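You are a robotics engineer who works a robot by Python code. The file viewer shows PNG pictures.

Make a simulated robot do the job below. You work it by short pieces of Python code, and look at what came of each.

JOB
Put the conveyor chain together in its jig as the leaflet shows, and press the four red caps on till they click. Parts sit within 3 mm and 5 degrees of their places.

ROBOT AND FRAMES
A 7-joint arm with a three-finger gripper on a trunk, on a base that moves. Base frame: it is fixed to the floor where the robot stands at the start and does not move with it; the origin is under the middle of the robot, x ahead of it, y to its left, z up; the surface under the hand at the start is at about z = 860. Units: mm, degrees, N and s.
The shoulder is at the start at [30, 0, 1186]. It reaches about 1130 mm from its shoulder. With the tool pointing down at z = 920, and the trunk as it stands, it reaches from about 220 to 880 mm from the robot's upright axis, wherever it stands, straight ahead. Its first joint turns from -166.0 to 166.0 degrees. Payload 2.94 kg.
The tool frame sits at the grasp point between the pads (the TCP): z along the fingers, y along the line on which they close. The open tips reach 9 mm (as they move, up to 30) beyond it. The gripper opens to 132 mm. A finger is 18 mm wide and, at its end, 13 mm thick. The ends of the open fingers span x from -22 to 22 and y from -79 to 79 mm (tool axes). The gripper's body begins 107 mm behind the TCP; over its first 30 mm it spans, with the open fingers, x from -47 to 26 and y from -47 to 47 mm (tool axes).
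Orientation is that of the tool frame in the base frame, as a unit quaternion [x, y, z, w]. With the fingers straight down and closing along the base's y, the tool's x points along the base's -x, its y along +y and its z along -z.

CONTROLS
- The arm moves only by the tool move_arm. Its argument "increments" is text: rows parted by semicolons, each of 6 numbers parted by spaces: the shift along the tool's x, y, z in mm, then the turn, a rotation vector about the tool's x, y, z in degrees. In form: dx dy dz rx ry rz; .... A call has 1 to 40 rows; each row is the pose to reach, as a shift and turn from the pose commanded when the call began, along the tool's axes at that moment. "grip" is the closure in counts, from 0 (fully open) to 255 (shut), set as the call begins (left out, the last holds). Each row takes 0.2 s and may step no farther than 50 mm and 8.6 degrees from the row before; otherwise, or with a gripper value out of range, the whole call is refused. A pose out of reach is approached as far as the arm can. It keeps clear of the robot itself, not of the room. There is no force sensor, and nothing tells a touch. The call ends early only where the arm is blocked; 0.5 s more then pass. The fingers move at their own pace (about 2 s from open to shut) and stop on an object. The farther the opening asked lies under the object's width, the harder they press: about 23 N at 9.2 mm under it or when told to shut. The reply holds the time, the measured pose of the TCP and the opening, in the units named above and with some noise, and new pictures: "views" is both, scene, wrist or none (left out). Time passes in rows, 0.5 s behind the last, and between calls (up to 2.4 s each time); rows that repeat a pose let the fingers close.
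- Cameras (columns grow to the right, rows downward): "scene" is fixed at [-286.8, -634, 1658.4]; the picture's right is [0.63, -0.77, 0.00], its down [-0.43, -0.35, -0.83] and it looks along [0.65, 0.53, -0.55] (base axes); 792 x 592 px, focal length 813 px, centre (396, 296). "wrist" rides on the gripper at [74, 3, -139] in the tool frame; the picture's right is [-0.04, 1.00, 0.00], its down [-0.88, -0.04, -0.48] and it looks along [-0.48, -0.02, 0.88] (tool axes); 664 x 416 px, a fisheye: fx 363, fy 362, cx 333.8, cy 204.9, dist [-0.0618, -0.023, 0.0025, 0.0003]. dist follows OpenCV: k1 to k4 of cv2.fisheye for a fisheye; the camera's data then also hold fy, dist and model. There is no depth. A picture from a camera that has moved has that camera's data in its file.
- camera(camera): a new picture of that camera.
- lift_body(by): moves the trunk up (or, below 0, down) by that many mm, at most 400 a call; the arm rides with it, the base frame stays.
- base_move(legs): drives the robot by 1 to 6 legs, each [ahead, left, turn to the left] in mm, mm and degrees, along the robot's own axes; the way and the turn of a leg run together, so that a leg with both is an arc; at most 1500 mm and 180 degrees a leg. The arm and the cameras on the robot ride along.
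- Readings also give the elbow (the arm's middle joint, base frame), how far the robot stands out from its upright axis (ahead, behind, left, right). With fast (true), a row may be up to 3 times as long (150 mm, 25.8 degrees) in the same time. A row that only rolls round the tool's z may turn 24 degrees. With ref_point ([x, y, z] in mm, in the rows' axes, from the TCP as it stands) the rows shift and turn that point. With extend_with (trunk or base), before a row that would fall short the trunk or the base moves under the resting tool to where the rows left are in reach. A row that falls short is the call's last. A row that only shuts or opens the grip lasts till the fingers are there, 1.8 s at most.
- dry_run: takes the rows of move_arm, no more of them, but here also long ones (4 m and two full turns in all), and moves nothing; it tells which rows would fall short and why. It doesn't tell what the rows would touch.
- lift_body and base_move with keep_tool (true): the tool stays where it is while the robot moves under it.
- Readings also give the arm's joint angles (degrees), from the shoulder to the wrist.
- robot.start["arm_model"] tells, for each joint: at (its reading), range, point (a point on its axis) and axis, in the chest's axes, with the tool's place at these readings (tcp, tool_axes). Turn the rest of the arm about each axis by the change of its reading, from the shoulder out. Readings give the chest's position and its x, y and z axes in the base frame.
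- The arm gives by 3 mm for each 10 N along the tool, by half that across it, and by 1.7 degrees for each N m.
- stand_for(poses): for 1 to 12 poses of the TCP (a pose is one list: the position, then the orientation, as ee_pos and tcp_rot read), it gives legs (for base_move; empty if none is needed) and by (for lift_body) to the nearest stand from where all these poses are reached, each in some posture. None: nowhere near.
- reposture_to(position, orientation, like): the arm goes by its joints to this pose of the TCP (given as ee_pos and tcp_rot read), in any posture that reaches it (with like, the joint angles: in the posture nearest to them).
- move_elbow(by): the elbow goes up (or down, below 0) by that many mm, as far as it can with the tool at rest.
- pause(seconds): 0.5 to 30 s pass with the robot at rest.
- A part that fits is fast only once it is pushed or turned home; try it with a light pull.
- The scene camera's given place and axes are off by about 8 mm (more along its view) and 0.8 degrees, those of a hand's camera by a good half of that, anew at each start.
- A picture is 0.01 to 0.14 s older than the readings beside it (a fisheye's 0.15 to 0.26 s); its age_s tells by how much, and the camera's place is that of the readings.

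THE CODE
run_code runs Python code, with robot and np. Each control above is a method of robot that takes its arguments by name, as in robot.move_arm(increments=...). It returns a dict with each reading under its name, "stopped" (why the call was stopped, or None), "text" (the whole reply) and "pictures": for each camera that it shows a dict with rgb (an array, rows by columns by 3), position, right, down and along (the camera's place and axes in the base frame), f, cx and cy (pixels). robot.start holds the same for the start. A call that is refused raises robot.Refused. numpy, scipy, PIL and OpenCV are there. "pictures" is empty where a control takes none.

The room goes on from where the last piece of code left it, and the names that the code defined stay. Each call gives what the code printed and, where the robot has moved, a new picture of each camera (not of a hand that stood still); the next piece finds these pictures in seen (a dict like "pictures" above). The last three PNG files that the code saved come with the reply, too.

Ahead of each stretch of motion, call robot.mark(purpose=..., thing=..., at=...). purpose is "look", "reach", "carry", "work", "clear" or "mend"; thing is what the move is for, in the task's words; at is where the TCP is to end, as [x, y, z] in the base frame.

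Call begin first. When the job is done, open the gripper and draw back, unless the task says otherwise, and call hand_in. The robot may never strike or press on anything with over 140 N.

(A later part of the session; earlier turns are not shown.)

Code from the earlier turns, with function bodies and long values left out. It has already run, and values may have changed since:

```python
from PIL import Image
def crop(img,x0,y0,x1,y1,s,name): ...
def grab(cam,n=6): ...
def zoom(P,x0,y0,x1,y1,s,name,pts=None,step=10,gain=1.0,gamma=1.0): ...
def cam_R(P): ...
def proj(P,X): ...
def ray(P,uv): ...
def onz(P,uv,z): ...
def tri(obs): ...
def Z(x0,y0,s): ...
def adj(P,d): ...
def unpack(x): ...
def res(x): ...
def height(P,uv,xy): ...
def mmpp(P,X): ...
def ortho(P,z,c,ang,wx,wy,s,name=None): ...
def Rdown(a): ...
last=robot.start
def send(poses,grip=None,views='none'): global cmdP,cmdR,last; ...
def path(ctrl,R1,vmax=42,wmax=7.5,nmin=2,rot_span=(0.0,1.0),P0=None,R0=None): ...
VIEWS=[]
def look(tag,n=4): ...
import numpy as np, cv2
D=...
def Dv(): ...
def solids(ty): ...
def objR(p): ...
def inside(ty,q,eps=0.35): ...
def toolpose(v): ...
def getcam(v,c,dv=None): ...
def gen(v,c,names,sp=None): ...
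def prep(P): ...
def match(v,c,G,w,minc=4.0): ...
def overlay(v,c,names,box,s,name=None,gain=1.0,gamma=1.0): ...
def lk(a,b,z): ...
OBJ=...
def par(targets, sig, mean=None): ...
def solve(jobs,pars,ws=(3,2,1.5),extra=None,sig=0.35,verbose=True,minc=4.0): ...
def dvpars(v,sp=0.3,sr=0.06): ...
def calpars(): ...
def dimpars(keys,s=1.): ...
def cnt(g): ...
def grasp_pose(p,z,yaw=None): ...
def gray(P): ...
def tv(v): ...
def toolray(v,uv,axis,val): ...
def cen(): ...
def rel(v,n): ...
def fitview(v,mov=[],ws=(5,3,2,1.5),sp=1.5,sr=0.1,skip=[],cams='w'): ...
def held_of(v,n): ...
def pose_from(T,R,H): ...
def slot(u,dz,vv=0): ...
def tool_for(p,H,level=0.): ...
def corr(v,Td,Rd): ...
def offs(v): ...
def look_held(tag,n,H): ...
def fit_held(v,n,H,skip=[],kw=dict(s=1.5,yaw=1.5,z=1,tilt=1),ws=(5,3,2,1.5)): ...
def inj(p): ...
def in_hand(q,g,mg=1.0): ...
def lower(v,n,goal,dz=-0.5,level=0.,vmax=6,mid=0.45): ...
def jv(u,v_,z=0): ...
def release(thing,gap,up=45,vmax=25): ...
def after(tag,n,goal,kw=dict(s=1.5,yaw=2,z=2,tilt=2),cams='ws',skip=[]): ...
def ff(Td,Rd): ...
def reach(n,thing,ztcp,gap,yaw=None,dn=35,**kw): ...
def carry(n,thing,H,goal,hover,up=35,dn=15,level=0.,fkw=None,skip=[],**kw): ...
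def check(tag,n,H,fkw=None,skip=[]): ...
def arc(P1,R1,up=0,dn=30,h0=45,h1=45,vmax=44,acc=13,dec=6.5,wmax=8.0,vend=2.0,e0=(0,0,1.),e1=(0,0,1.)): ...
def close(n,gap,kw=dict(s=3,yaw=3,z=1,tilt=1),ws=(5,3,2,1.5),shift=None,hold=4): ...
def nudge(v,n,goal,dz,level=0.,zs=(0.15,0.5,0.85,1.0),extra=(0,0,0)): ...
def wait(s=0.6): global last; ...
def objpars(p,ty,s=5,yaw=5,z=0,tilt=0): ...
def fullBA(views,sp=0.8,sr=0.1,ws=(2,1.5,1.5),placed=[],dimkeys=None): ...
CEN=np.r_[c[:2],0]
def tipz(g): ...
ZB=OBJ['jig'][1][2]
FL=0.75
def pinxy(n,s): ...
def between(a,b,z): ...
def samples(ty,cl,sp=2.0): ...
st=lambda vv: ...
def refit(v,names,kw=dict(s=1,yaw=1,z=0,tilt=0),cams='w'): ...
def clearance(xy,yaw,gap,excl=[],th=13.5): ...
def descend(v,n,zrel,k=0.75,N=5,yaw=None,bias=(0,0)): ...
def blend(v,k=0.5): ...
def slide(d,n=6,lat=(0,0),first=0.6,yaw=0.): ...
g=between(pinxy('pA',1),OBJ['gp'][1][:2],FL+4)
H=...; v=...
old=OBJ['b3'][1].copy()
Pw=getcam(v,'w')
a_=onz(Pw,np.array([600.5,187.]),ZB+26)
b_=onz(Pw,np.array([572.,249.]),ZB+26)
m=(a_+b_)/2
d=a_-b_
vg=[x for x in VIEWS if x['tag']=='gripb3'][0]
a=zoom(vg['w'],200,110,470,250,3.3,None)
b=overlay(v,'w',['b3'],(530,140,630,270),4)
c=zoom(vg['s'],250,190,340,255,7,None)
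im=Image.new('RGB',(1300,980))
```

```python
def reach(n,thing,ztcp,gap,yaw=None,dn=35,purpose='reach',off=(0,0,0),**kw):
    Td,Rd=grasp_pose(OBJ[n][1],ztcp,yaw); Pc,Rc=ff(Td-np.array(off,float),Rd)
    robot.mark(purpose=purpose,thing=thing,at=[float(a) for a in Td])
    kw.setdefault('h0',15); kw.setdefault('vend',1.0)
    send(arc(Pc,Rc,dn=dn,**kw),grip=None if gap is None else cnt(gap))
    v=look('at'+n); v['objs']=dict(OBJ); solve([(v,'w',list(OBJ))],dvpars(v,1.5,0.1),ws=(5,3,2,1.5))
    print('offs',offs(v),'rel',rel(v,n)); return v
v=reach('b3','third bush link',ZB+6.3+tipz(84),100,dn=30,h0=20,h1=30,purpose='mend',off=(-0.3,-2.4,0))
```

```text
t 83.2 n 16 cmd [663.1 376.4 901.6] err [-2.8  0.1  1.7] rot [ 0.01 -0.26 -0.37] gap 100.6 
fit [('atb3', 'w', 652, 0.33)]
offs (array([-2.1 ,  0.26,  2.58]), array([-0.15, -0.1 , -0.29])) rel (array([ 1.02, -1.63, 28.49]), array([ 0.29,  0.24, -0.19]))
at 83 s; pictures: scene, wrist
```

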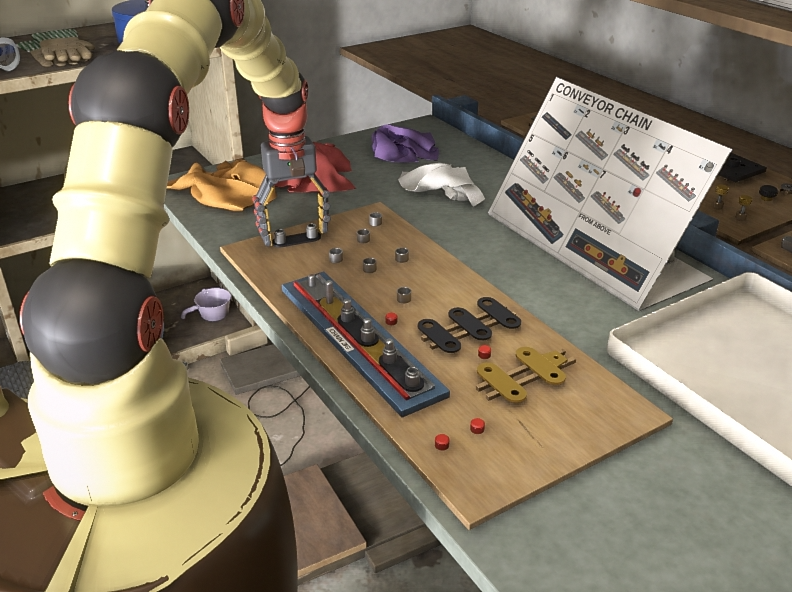

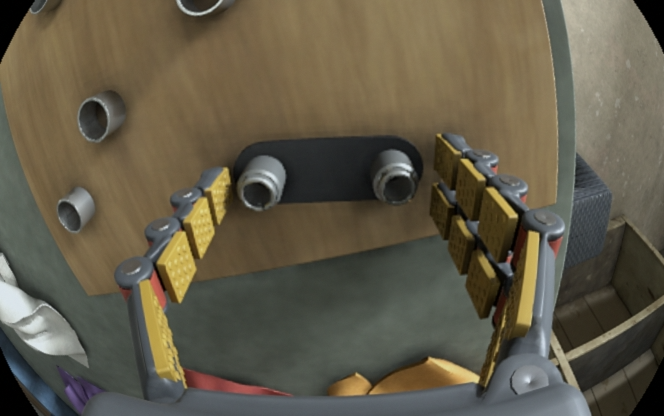

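```python
v,H=close('b3',70,shift=(0.5,-1.4,0.2),hold=6)
overlay(v,'w',['b3'],(200,110,470,250),4,'a.png');
```

```text
t 84.4 n 6 cmd [664.1 375.3 901.4] err [-1.9  1.2  1.3] rot [-0.3  -0.18  0.24] gap 83.5 
fit [('gripb3', 'w', 298, 0.29)]
fit [('gripb3', 'w', 296, 0.28)]
offs (array([-2.22, -0.54,  2.64]), array([-0.2 , -0.03,  0.29])) rel (array([-0.01,  0.63, 28.  ]), array([-0.49,  0.54,  0.22])) moved [-0.61  0.08  0.35 -0.2   0.01 -0.44]
at 84 s; pictures: scene, wrist, a.png
```

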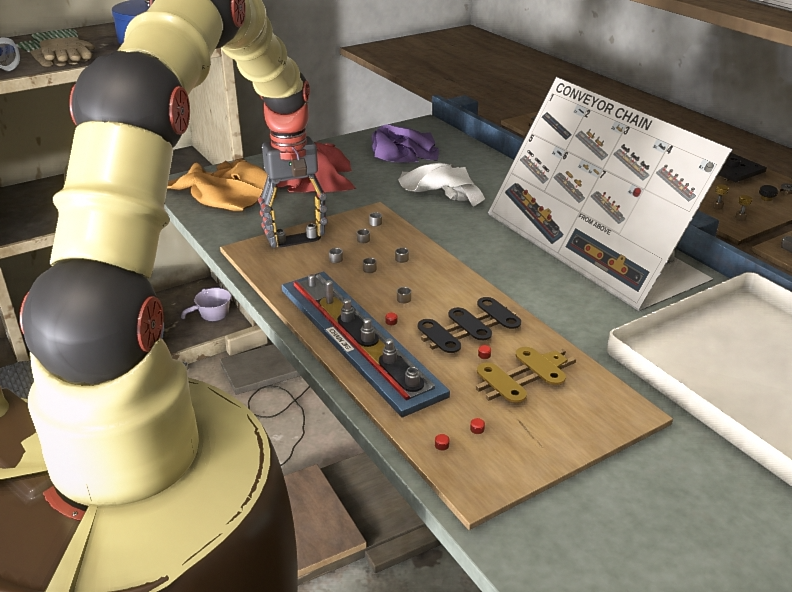

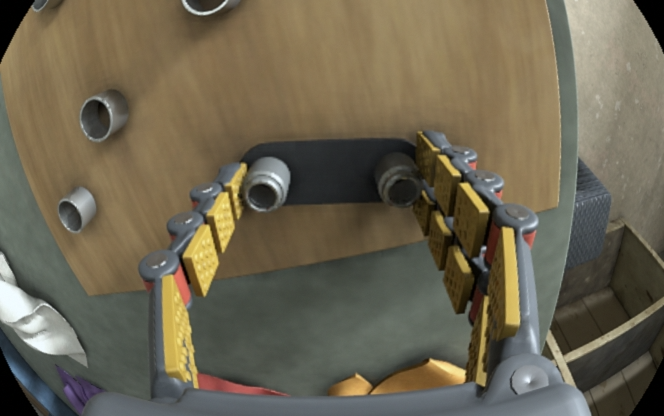

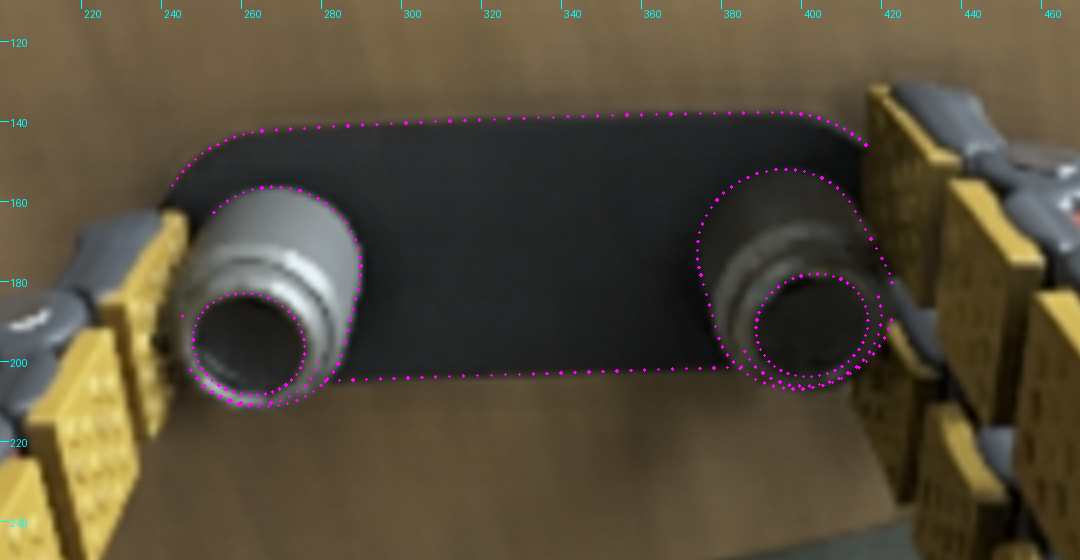

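```python
def carry(n,thing,H,goal,hover,up=25,dn=16,level=0.,fkw=None,skip=[],off=(0,0,0),settle=0.5,**kw):
    Td,Rd=tool_for(goal+[0,0,hover,0,0,0],H,level); Pc,Rc=ff(Td-np.array(off,float),Rd); g0=last['finger_gap']
    robot.mark(purpose='carry',thing=thing,at=[float(a) for a in Td-[0,0,hover]])
    kw.setdefault('vend',1.0); kw.setdefault('vmax',34); kw.setdefault('acc',9)
    send(arc(Pc,Rc,up=up,dn=dn,**kw))
    if last['finger_gap']<g0-3: print('LOST THE PART'); v=look('lost'+n); v['objs']=dict(OBJ); return v
    if settle: wait(settle)
    return check('hov'+n,n,H,fkw,skip)
v=carry('b3','third bush link',H,g,44.5,h0=40,h1=22,off=(0.8,0,0))
overlay(v,'w',list(OBJ),(120,70,540,230),3,'a.png');
```

```text
t 88.2 n 16 cmd [535.9 188.  964.4] err [-0.  -0.6  1.1] rot [ 0.15 -0.05 -0.07] gap 83.5 
t 88.7 err [ 0.1 -0.5  1.1] gap 83.5
fit [('hovb3', 'w', 1265, 0.21)]
fit [('hovb3', 'w', 303, 0.28)]
dvw [ 0.19  0.63  1.49  0.16 -0.12 -0.04] offs (array([ 0.1, -0.5,  1.3]), array([0.17, 0.13, 0.08])) rel (array([ 0.33,  0.64, 27.11]), array([-0.1 ,  0.39, -0.17])) sd [0.08 0.08 0.13 0.17 0.25 0.19]
in jig [125.97  -0.75  49.64   0.9    0.06  -0.25]
at 89 s; pictures: scene, wrist, a.png
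```

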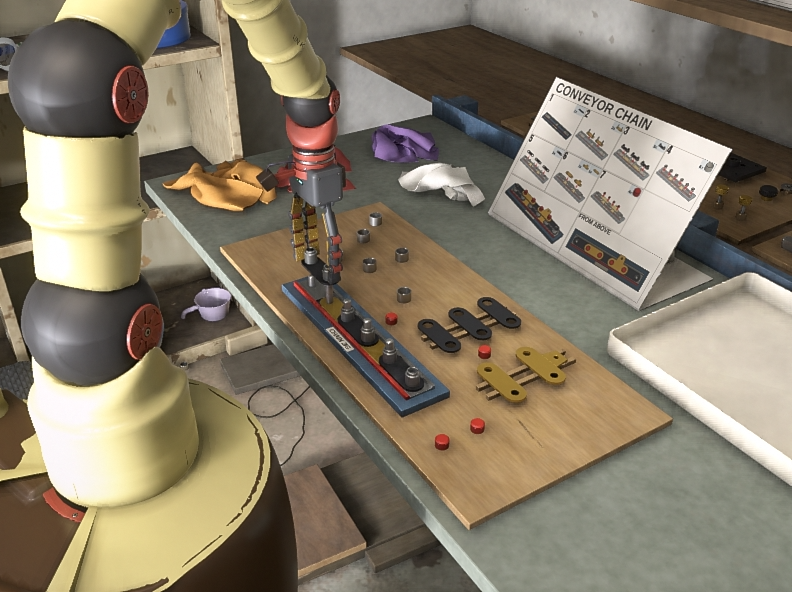

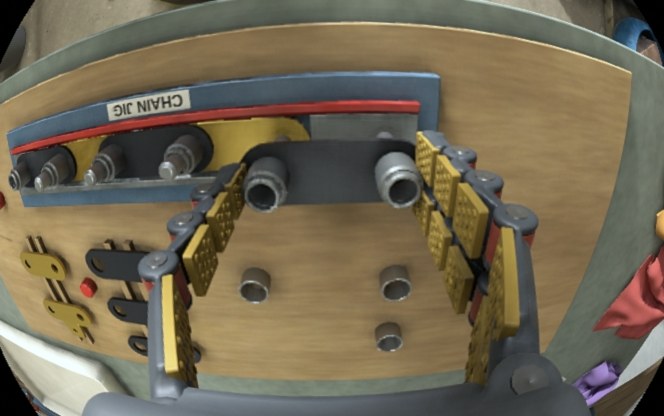

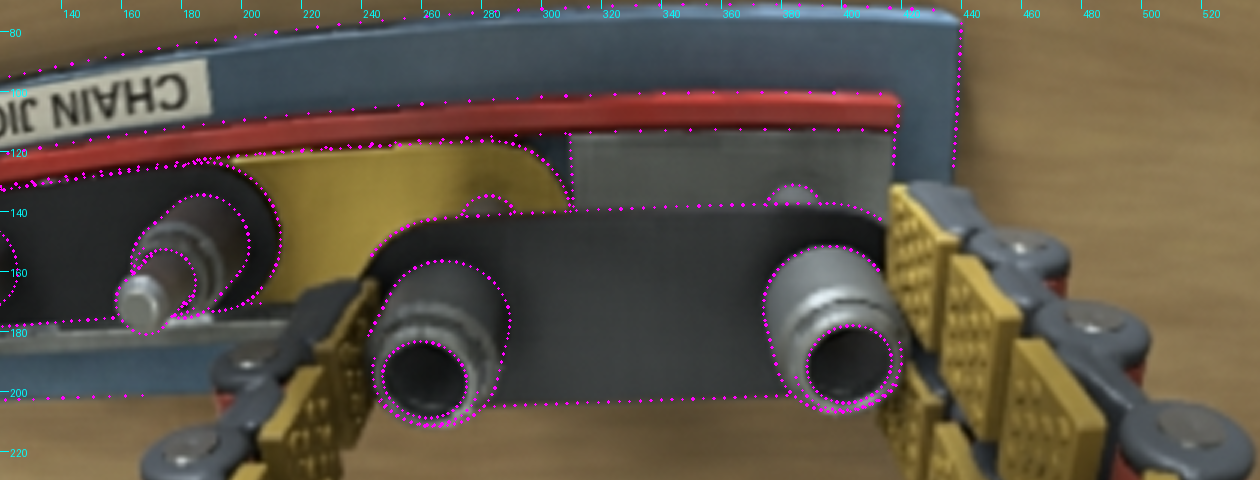

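```python
H=nudge(v,'b3',g,40.5-4.75,zs=(0.03,0.15,0.4,0.7,0.93,1.0),extra=blend(v,0.4)); v=check('onb3','b3',H)
```

```text
t 90.3 n 6 cmd [536.3 188.6 955.2] err [-0.6  1.6  0.6] rot [-0.43 -0.01  0.04] gap 83.5 
fit [('onb3', 'w', 1235, 0.2)]
fit [('onb3', 'w', 297, 0.26)]
dvw [-0.38 -0.35 -1.04  0.09 -0.1  -0.04] offs (array([-0.57,  0.83,  2.83]), array([-0.3 ,  0.03,  0.06])) rel (array([ 0.34,  0.65, 27.14]), array([-0.07,  0.32, -0.22])) sd [0.08 0.08 0.13 0.16 0.24 0.18]
in jig [127.52  -0.02  42.01   0.47  -0.36  -0.47]
at 90 s; pictures: scene, wrist
```

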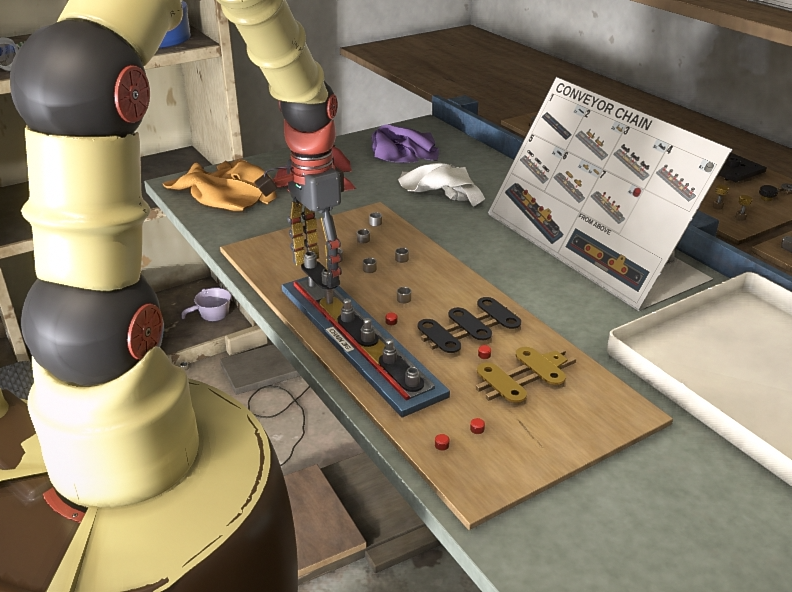

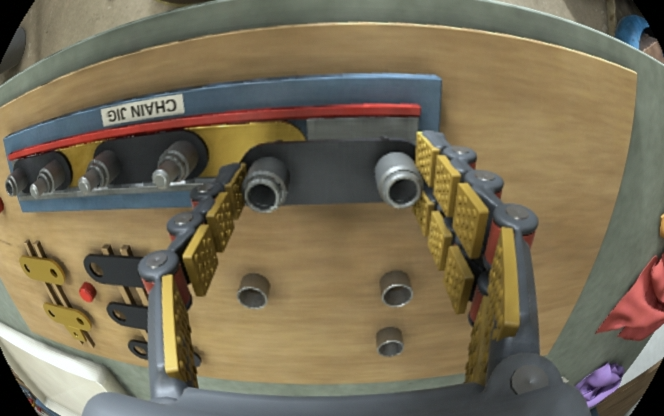

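```python
slide(37.2,11,lat=(-0.3,-0.7)); v=check('inb3','b3',H)
```

```text
t 92.5 n 11 cmd [536.9 188.1 918. ] err [-1.9  1.1  3.1] rot [-0.32 -0.02  0.04] gap 83.5 
fit [('inb3', 'w', 988, 0.22)]
fit [('inb3', 'w', 269, 0.28)]
dvw [-0.92  1.16 -0.2   0.2  -0.06 -0.13] offs (array([-0.9 ,  0.62,  3.2 ]), array([-0.05,  0.13,  0.14])) rel (array([ 0.39,  0.78, 27.51]), array([-0.29, -0.03, -0.78])) sd [0.1  0.07 0.14 0.21 0.25 0.24]
in jig [127.13  -0.33   4.8    0.32   0.54  -0.21]
at 93 s; pictures: scene, wrist
```

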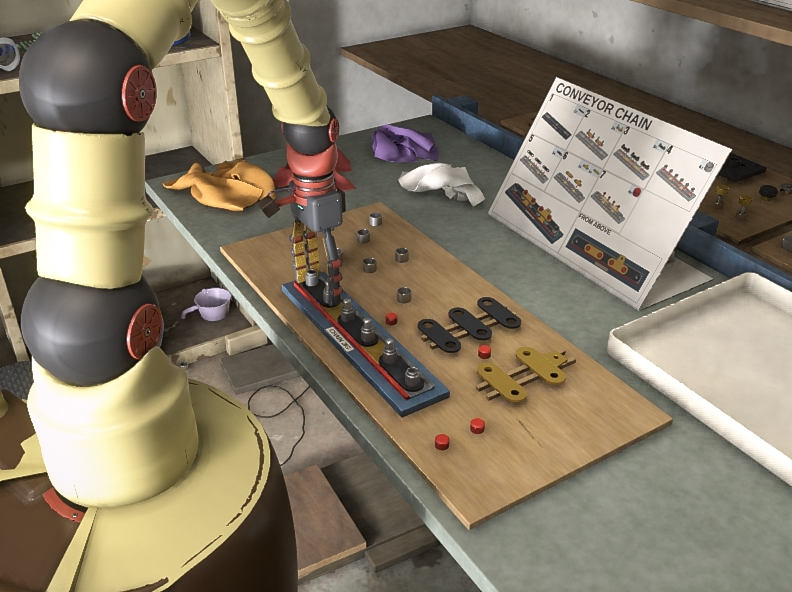

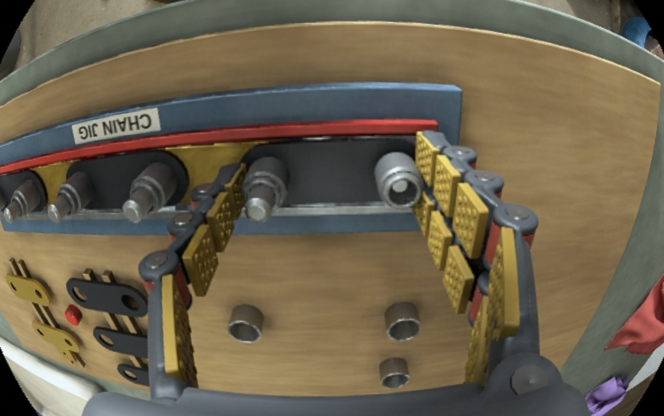

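```python
release('third bush link',100,up=50)
v=after('relb3','b3',g)
refit(v,['pA','b2','r1','r2','r4','r3'])
overlay(v,'w',list(OBJ),(0,70,470,370),3,'a.png');
```

```text
t 94.2 n 3 cmd [536.9 188.1 968. ] err [ 0.1 -1.9 -0.4] rot [-0.32 -0.02  0.04] gap 100.0 
fit [('relb3', 'w', 1227, 0.2)]
fit [('relb3', 'w', 290, 0.25), ('relb3', 's', 108, 0.18)]
offs (array([-1.54, -0.89,  0.59]), array([-0.15, -0.12,  0.12])) b3 [126.96  -0.61   4.76   0.22  -0.21  -1.03] sd [0.08 0.06 0.11 0.17 0.2  0.26]
fit [('relb3', 'w', 1519, 0.21)]
pA [64.14 -0.26  0.84 -1.22  0.    0.  ]
b2 [ 0.82  0.27  4.76  0.03 -0.27 -0.18]
r1 [  58.75 -124.46  -13.24  -71.19    0.      0.  ]
r2 [ 174.44 -124.52  -13.24  -71.19    0.      0.  ]
r4 [237.96 -89.25 -13.24 -71.19   0.     0.  ]
r3 [ 174.37 -194.19  -13.24  -71.19    0.      0.  ]
at 94 s; pictures: scene, wrist, a.png
```

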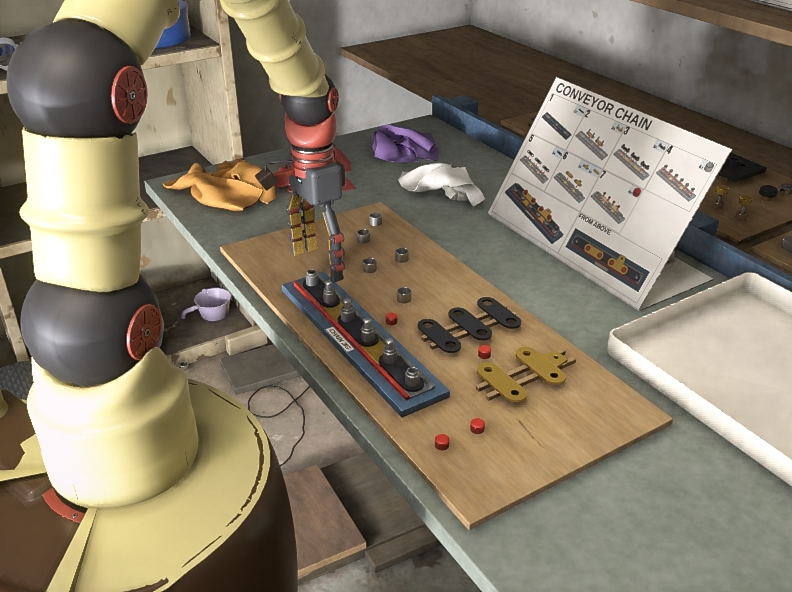

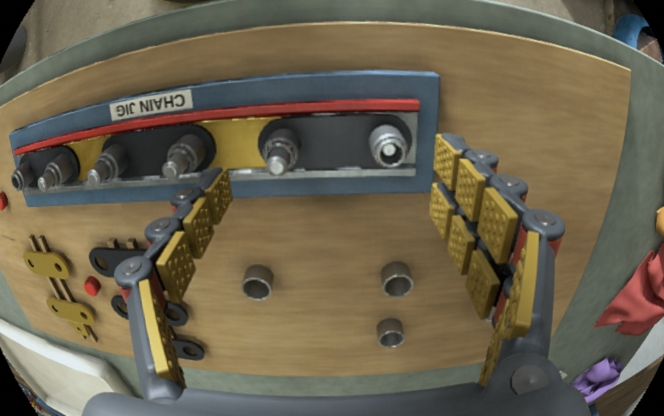

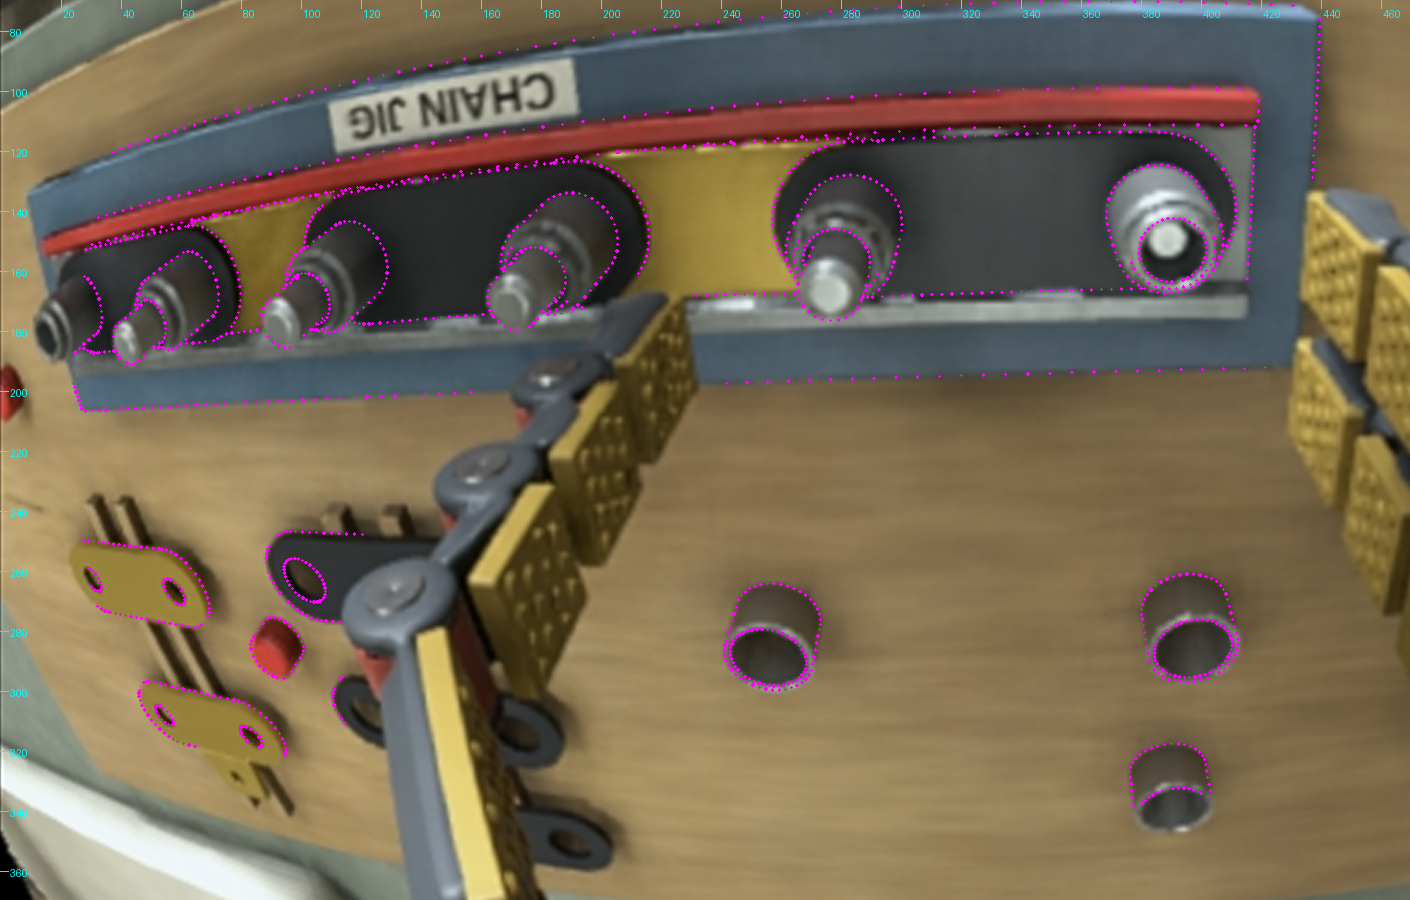

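```python
YAW=OBJ['jig'][1][3]
v=reach('r4','first roller',ZB+4+tipz(25),44,yaw=YAW,dn=24,h0=10,h1=30,off=(-0.5,-0.8,0.5))
overlay(v,'w',['r4'],(240,100,420,250),5,'a.png');
```

```text
t 96.5 n 9 cmd [657.1 265.7 901.7] err [-0.2 -0.1  0.5] rot [-0.11 -0.24 -0.08] gap 43.0 
fit [('atr4', 'w', 612, 0.26)]
offs (array([-0.12, -0.62,  1.86]), array([ 0.05, -0.17,  0.08])) rel (array([ 1.49,  0.21, 27.9 ]), array([-71.27,  -0.14,  -0.06]))
at 97 s; pictures: scene, wrist, a.png
```

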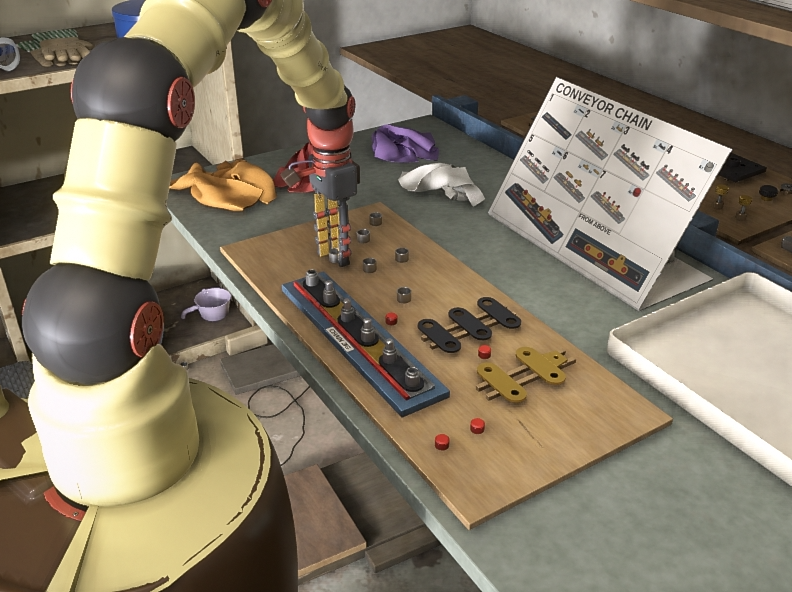

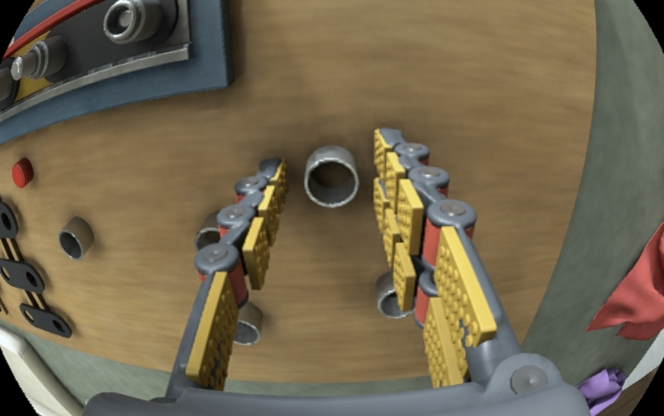

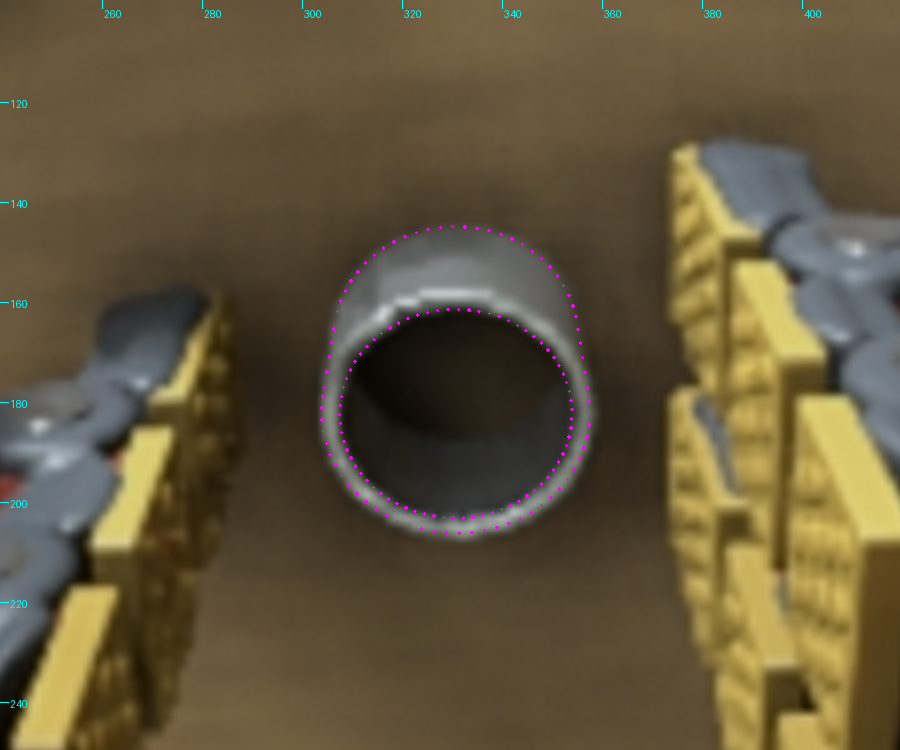

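```python
D.update(rR=12.8,rr=11.0)
vb=[x for x in VIEWS if x['tag']=='atb2'][0]
pars=dimpars(['rR','rr','rh'],0.5)+objpars(OBJ['r4'][1],'roller')+dvpars(v,1,0.1)
solve([(v,'w',list(OBJ)),(VIEWS[0],'s',['r1','r2','r3','r4','r5','r6'])],pars,ws=(1.5,1.5,1.2)); print({k:round(float(D[k]),2) for k in['rR','rr','rh']},rel(v,'r4'))
RK=dict(s=2,z=0.4,tilt=0.7)
v,H=close('r4',12,shift=(0.9,0,0),hold=6,kw=RK,ws=(3,2,1.5))
overlay(v,'w',['r4'],(240,100,420,250),4,'a.png');
```

```text
fit [('atr4', 'w', 605, 0.19), ('start', 's', 272, 0.24)]
{'rR': 12.52, 'rr': 10.92, 'rh': 17.57} (array([ 1.38,  0.27, 27.88]), array([-71.24,  -0.11,  -0.04]))
t 98.9 n 6 cmd [656.3 266.  901.7] err [-0.9  1.2  1.2] rot [-0.11 -0.24 -0.08] gap 25.0 
fit [('gripr4', 'w', 495, 0.2)]
fit [('gripr4', 'w', 118, 0.2)]
offs (array([-0.85, -0.14,  1.95]), array([ 0.14, -0.18,  0.03])) rel (array([-0.66,  0.34, 27.69]), array([-71.22,   0.17,  -0.12])) moved [ 0.32  0.3   0.29  0.    0.04 -0.33]
at 99 s; pictures: scene, wrist, a.png
```

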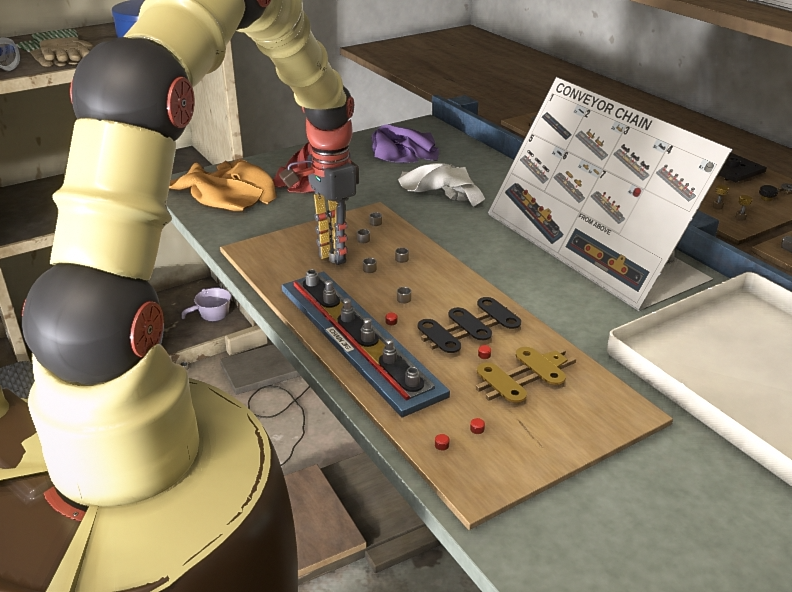

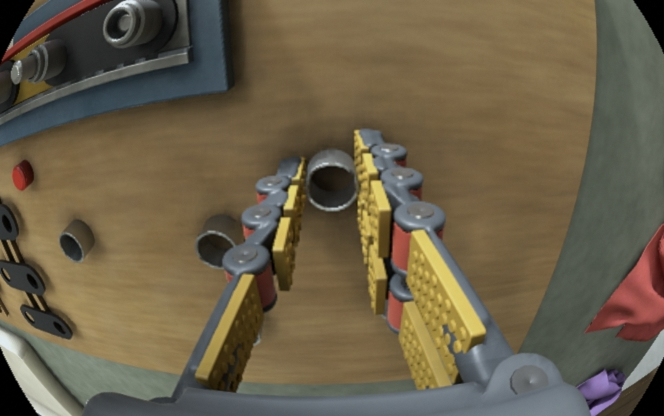

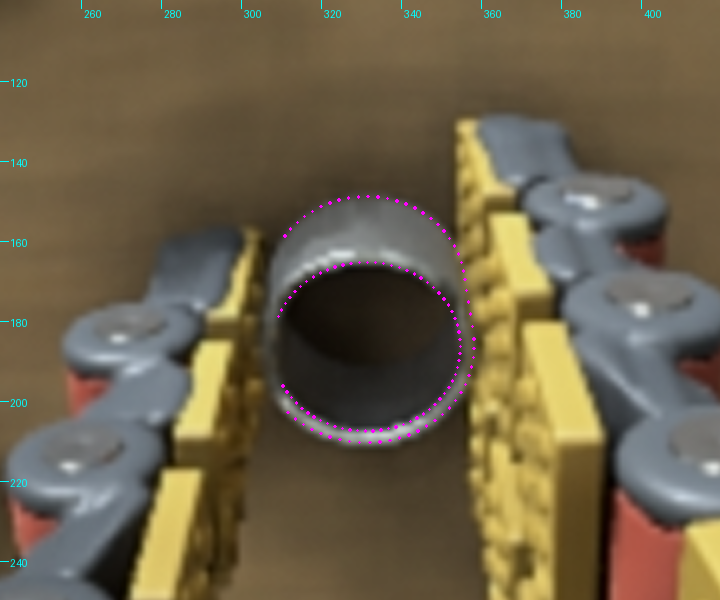

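```python
def bushgoal(n,s,z): 
    p=OBJ[n][1]; q=p[:3]+objR(p)@np.array([s*31.75,0,15.]); return np.array([q[0],q[1],ZB+D['jh']+z,0,0,0])
RZ=8.65
g=bushgoal('b3',1,RZ); print(inj(g))
RK2=dict(s=1,z=0.3,tilt=0.5)
v=carry('r4','first roller',H,g,34-RZ,up=15,dn=12,h0=40,h1=15,fkw=RK2,off=(1.2,0,0))
overlay(v,'w',list(OBJ),(160,80,460,250),3.5,'a.png');
```

```text
[158.68  -0.21   8.65 -71.19   0.     0.  ]
t 101.2 n 10 cmd [544.8 218.5 948.8] err [-1.3 -0.5  2.1] rot [-0.09 -0.13 -0.11] gap 25.0 
t 101.7 err [-1.4 -0.5  2.6] gap 25.0
fit [('hovr4', 'w', 1279, 0.21)]
fit [('hovr4', 'w', 114, 0.2)]
dvw [-0.26  0.92  1.54  0.02 -0.05 -0.01] offs (array([-0.73,  0.34,  2.85]), array([ 0.04,  0.02, -0.06])) rel (array([-0.67,  0.33, 27.46]), array([-71.22,   0.48,  -0.06])) sd [0.17 0.13 0.26 0.39 0.37]
in jig [157.83   0.62  35.28 -71.25  -0.21  -0.4 ]
at 102 s; pictures: scene, wrist, a.png
```

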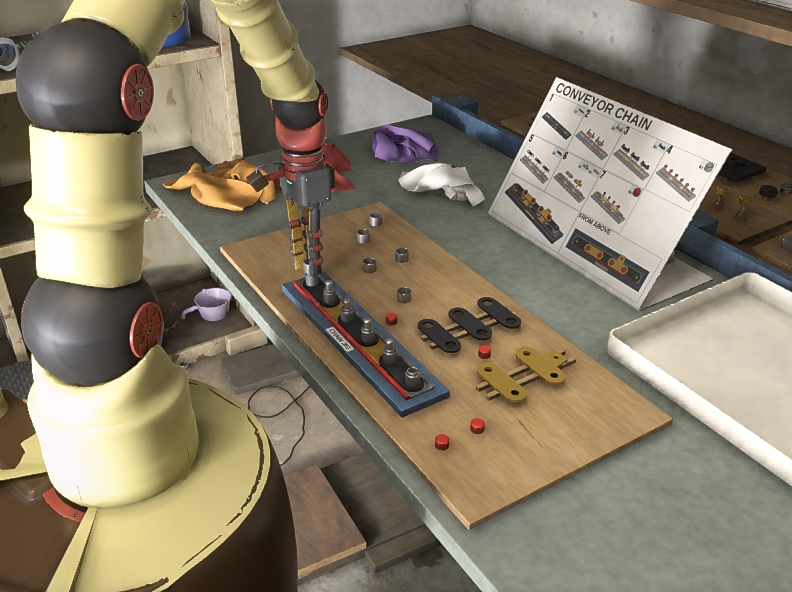

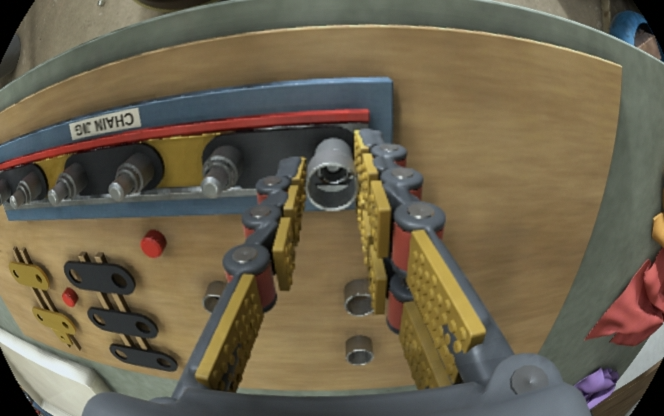

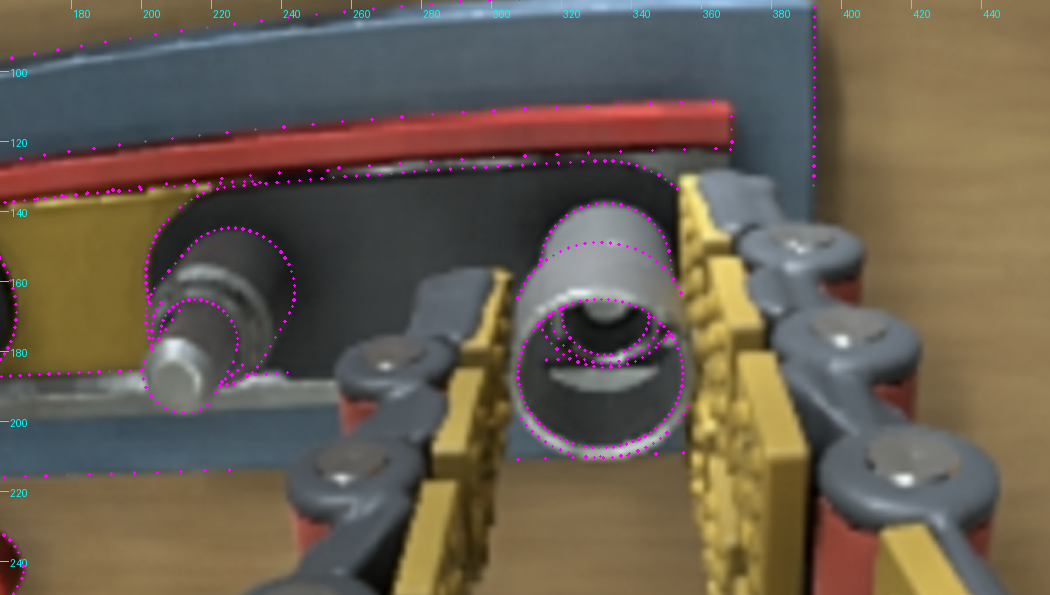

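```python
H=nudge(v,'r4',g,22.5-RZ,zs=(0.05,0.25,0.5,0.72,0.9,1.0),extra=blend(v,0.4)); v=check('onr4','r4',H,RK2)
```

```text
t 103.3 n 6 cmd [545.8 218.7 936. ] err [-2.  -0.2  1.8] rot [-0.23 -0.17 -0.17] gap 25.0 
fit [('onr4', 'w', 1138, 0.23)]
fit [('onr4', 'w', 107, 0.18)]
dvw [-0.01  1.53 -0.5   0.04  0.01 -0.06] offs (array([-1.  ,  0.45,  2.71]), array([-0.09,  0.01, -0.13])) rel (array([-0.55,  0.33, 27.23]), array([-71.22,   0.57,   0.06])) sd [0.17 0.13 0.26 0.4  0.38]
in jig [158.36   0.18  22.59 -71.26  -0.37  -0.53]
at 103 s; pictures: scene, wrist
```

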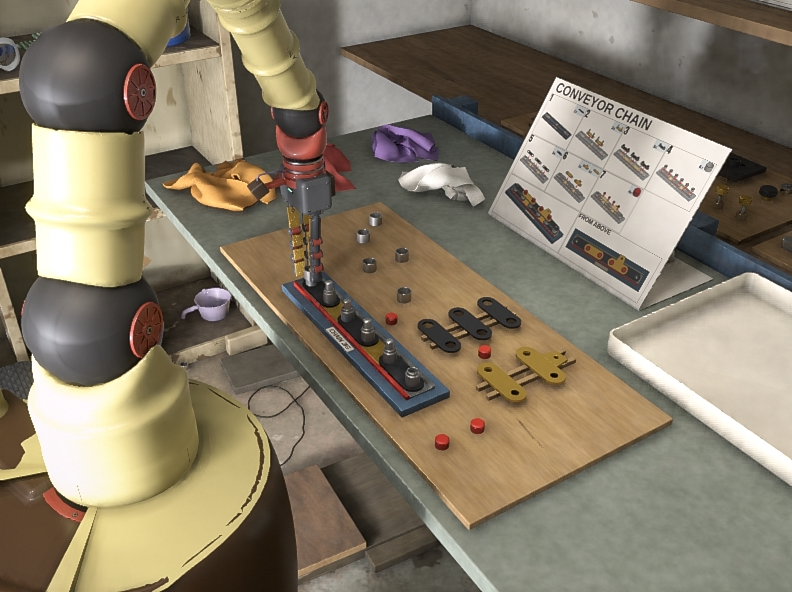

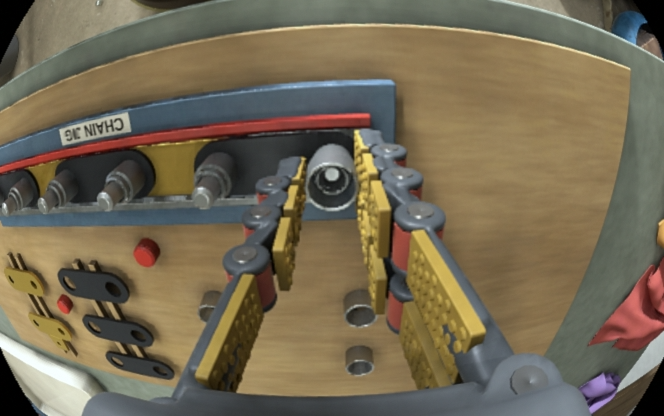

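```python
slide(13.6,4,lat=(0.2,-0.2)); v=check('inr4','r4',H,RK2)
if inj(v['objs']['r4'][1])[2]<11:
    release('first roller',44,up=46)
    v=after('relr4','r4',g,kw=dict(s=0.7,z=2,tilt=0))
    overlay(v,'w',list(OBJ),(160,80,460,250),3.5,'a.png');
```

```text
t 104.5 n 4 cmd [546.  218.8 922.4] err [-1.2  1.8  3.3] rot [-0.23 -0.17 -0.17] gap 25.0 
fit [('inr4', 'w', 1091, 0.26)]
fit [('inr4', 'w', 118, 0.41)]
dvw [ 0.18  1.82  1.53  0.11 -0.04  0.01] offs (array([-0.63,  0.97,  2.85]), array([-0.03,  0.02, -0.1 ])) rel (array([-0.54,  0.35, 27.06]), array([-71.22,   0.21,   0.1 ])) sd [0.16 0.12 0.26 0.4  0.37]
in jig [159.22  -0.18   9.3  -71.23  -0.23  -0.17]
t 106.3 n 3 cmd [546.  218.8 968.4] err [-0.2  1.   0.9] rot [-0.21 -0.05 -0.17] gap 43.7 
fit [('relr4', 'w', 1430, 0.23)]
fit [('relr4', 'w', 125, 0.17), ('relr4', 's', 41, 0.34)]
offs (array([-1.52, -0.54,  2.87]), array([-0.05, -0.06, -0.09])) r4 [159.23   0.15   9.8  -71.19   0.     0.  ] sd [0.14 0.07 0.35]
at 106 s; pictures: scene, wrist, a.png
```

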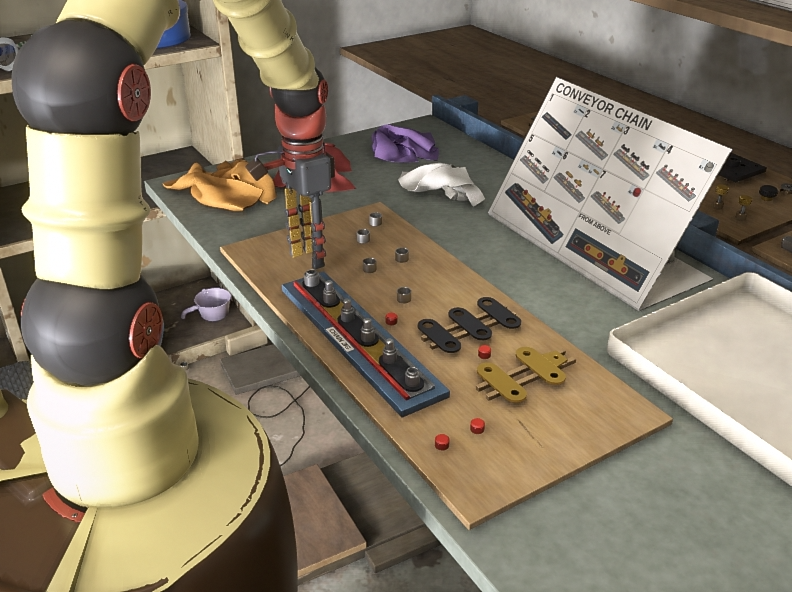

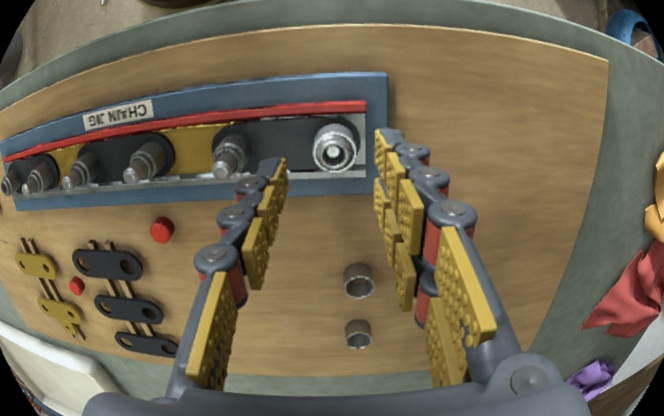

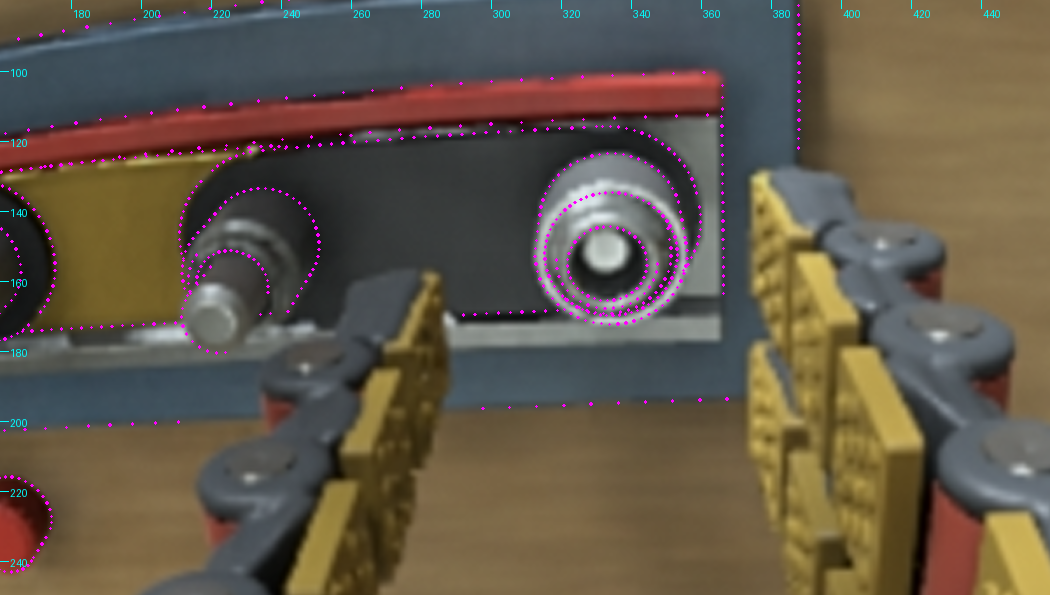

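```python
def do_roller(n,thing,link,s):
    global v,H,g
    v=reach(n,thing,ZB+4+tipz(25),None,yaw=YAW,dn=24,h0=10,h1=30,off=(-0.2,-0.8,0.5))
    refit(v,[n],kw=dict(s=2)); r_=rel(v,n)[0]
    if np.abs(r_[:2]).max()>5 or not 25.5<r_[2]<31: print('OFF TARGET',r_); return
    v,H=close(n,12,shift=(0.6*r_[0],0.6*(r_[1]-0.3),0),hold=6,kw=RK,ws=(3,2,1.5))
    if not 23<last['finger_gap']<27: print('BAD GRIP'); return
    g=bushgoal(link,s,RZ); print('goal',inj(g))
    v=carry(n,thing,H,g,33.5-RZ,up=15,dn=18,h0=45,h1=18,fkw=RK2,off=(0.6,-0.4,0.7))
    if last['finger_gap']<22: return
    put_roller(n,thing)
def put_roller(n,thing):
    global v,H,g
    H=nudge(v,n,g,22.0-RZ,zs=(0.05,0.25,0.5,0.72,0.9,1.0),extra=blend(v,0.4)); v=check('on'+n,n,H,RK2)
    q=inj(v['objs'][n][1]); e=inj(g)-q
    if q[2]>24.5: print('BLOCKED'); return
    slide(min(q[2],22.8)-9.0,4,lat=0.5*e[:2]); v=check('in'+n,n,H,RK2)
    if inj(v['objs'][n][1])[2]>11.5: print('NOT DOWN'); return
    release(thing,44,up=46)
    v=after('rel'+n,n,g,kw=dict(s=0.7,z=2,tilt=0))
do_roller('r2','second roller','b3',-1)
```

```text
t 108.5 n 9 cmd [669.7 194.2 901.7] err [-2.2  0.2  4.1] rot [-0.09 -0.13 -0.08] gap 43.7 
fit [('atr2', 'w', 836, 0.16)]
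offs (array([-1.41,  0.21,  2.24]), array([-0.1 ,  0.08,  0.01])) rel (array([-0.38,  0.04, 28.28]), array([-71.21,   0.04,  -0.28]))
fit [('atr2', 'w', 837, 0.16)]
r2 [ 174.37 -124.43  -13.24  -71.19    0.      0.  ]
t 110.4 n 6 cmd [669.9 194.  901.7] err [-1.5  2.   2.8] rot [-0.21 -0.11 -0.19] gap 24.7 
fit [('gripr2', 'w', 796, 0.18)]
fit [('gripr2', 'w', 106, 0.19)]
offs (array([-1.34,  0.85,  2.07]), array([-0.12,  0.01,  0.03])) rel (array([-0.21,  0.29, 27.88]), array([-71.22,   0.27,   0.03])) moved [ 0.26  0.73  0.23  0.   -0.39 -0.19]
goal [ 95.18  -0.46   8.65 -71.19   0.     0.  ]
t 113.2 n 11 cmd [525.7 158.6 947.8] err [-1.9  0.6  2. ] rot [-0.21 -0.11 -0.22] gap 24.7 
t 113.7 err [-1.8  0.7  2. ] gap 24.7
fit [('hovr2', 'w', 1542, 0.22)]
fit [('hovr2', 'w', 115, 0.2)]
dvw [-0.61  1.63 -0.22  0.1   0.02 -0.03] offs (array([-1.25,  1.22,  2.51]), array([-0.08,  0.1 , -0.03])) rel (array([-0.23,  0.31, 27.67]), array([-71.22,   0.31,  -0.02])) sd [0.16 0.13 0.26 0.41 0.38]
in jig [ 95.54   0.72  33.72 -71.22  -0.31  -0.15]
t 115.2 n 6 cmd [526.3 157.9 936.1] err [-2.  -1.   1.4] rot [-0.1  -0.02 -0.14] gap 24.7 
fit [('onr2', 'w', 1545, 0.25)]
fit [('onr2', 'w', 102, 0.2)]
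dvw [ 0.01  1.47 -0.28  0.11 -0.11 -0.18] offs (array([-1.04,  0.66,  2.51]), array([-0.01,  0.04, -0.09])) rel (array([-0.13,  0.29, 27.47]), array([-71.22,   0.32,   0.05])) sd [0.17 0.14 0.27 0.42 0.38]
in jig [ 94.73  -0.43  22.2  -71.25  -0.08  -0.34]
t 116.4 n 4 cmd [526.4 158.1 922.9] err [-0.9  2.   3.1] rot [-0.23 -0.11 -0.01] gap 24.7 
fit [('inr2', 'w', 1403, 0.25)]
fit [('inr2', 'w', 91, 0.34)]
dvw [ 0.27  1.86  0.19  0.14 -0.17 -0.  ] offs (array([-0.58,  1.57,  3.2 ]), array([-0.09, -0.01, -0.12])) rel (array([-0.04,  0.34, 27.47]), array([-71.22,   0.25,  -0.03])) sd [0.14 0.12 0.27 0.4  0.38]
in jig [ 95.98  -0.54   9.68 -71.28  -0.07  -0.36]
t 118.3 n 3 cmd [526.4 158.1 968.9] err [0.2 3.  1. ] rot [-0.1  -0.02 -0.14] gap 43.4 
fit [('relr2', 'w', 1609, 0.24)]
fit [('relr2', 'w', 102, 0.15), ('relr2', 's', 41, 0.44)]
offs (array([-0.26,  2.29,  2.41]), array([-0.07, -0.1 , -0.04])) r2 [ 95.26  -0.04  10.24 -71.19   0.     0.  ] sd [0.14 0.08 0.38]
at 118 s; pictures: scene, wrist
```

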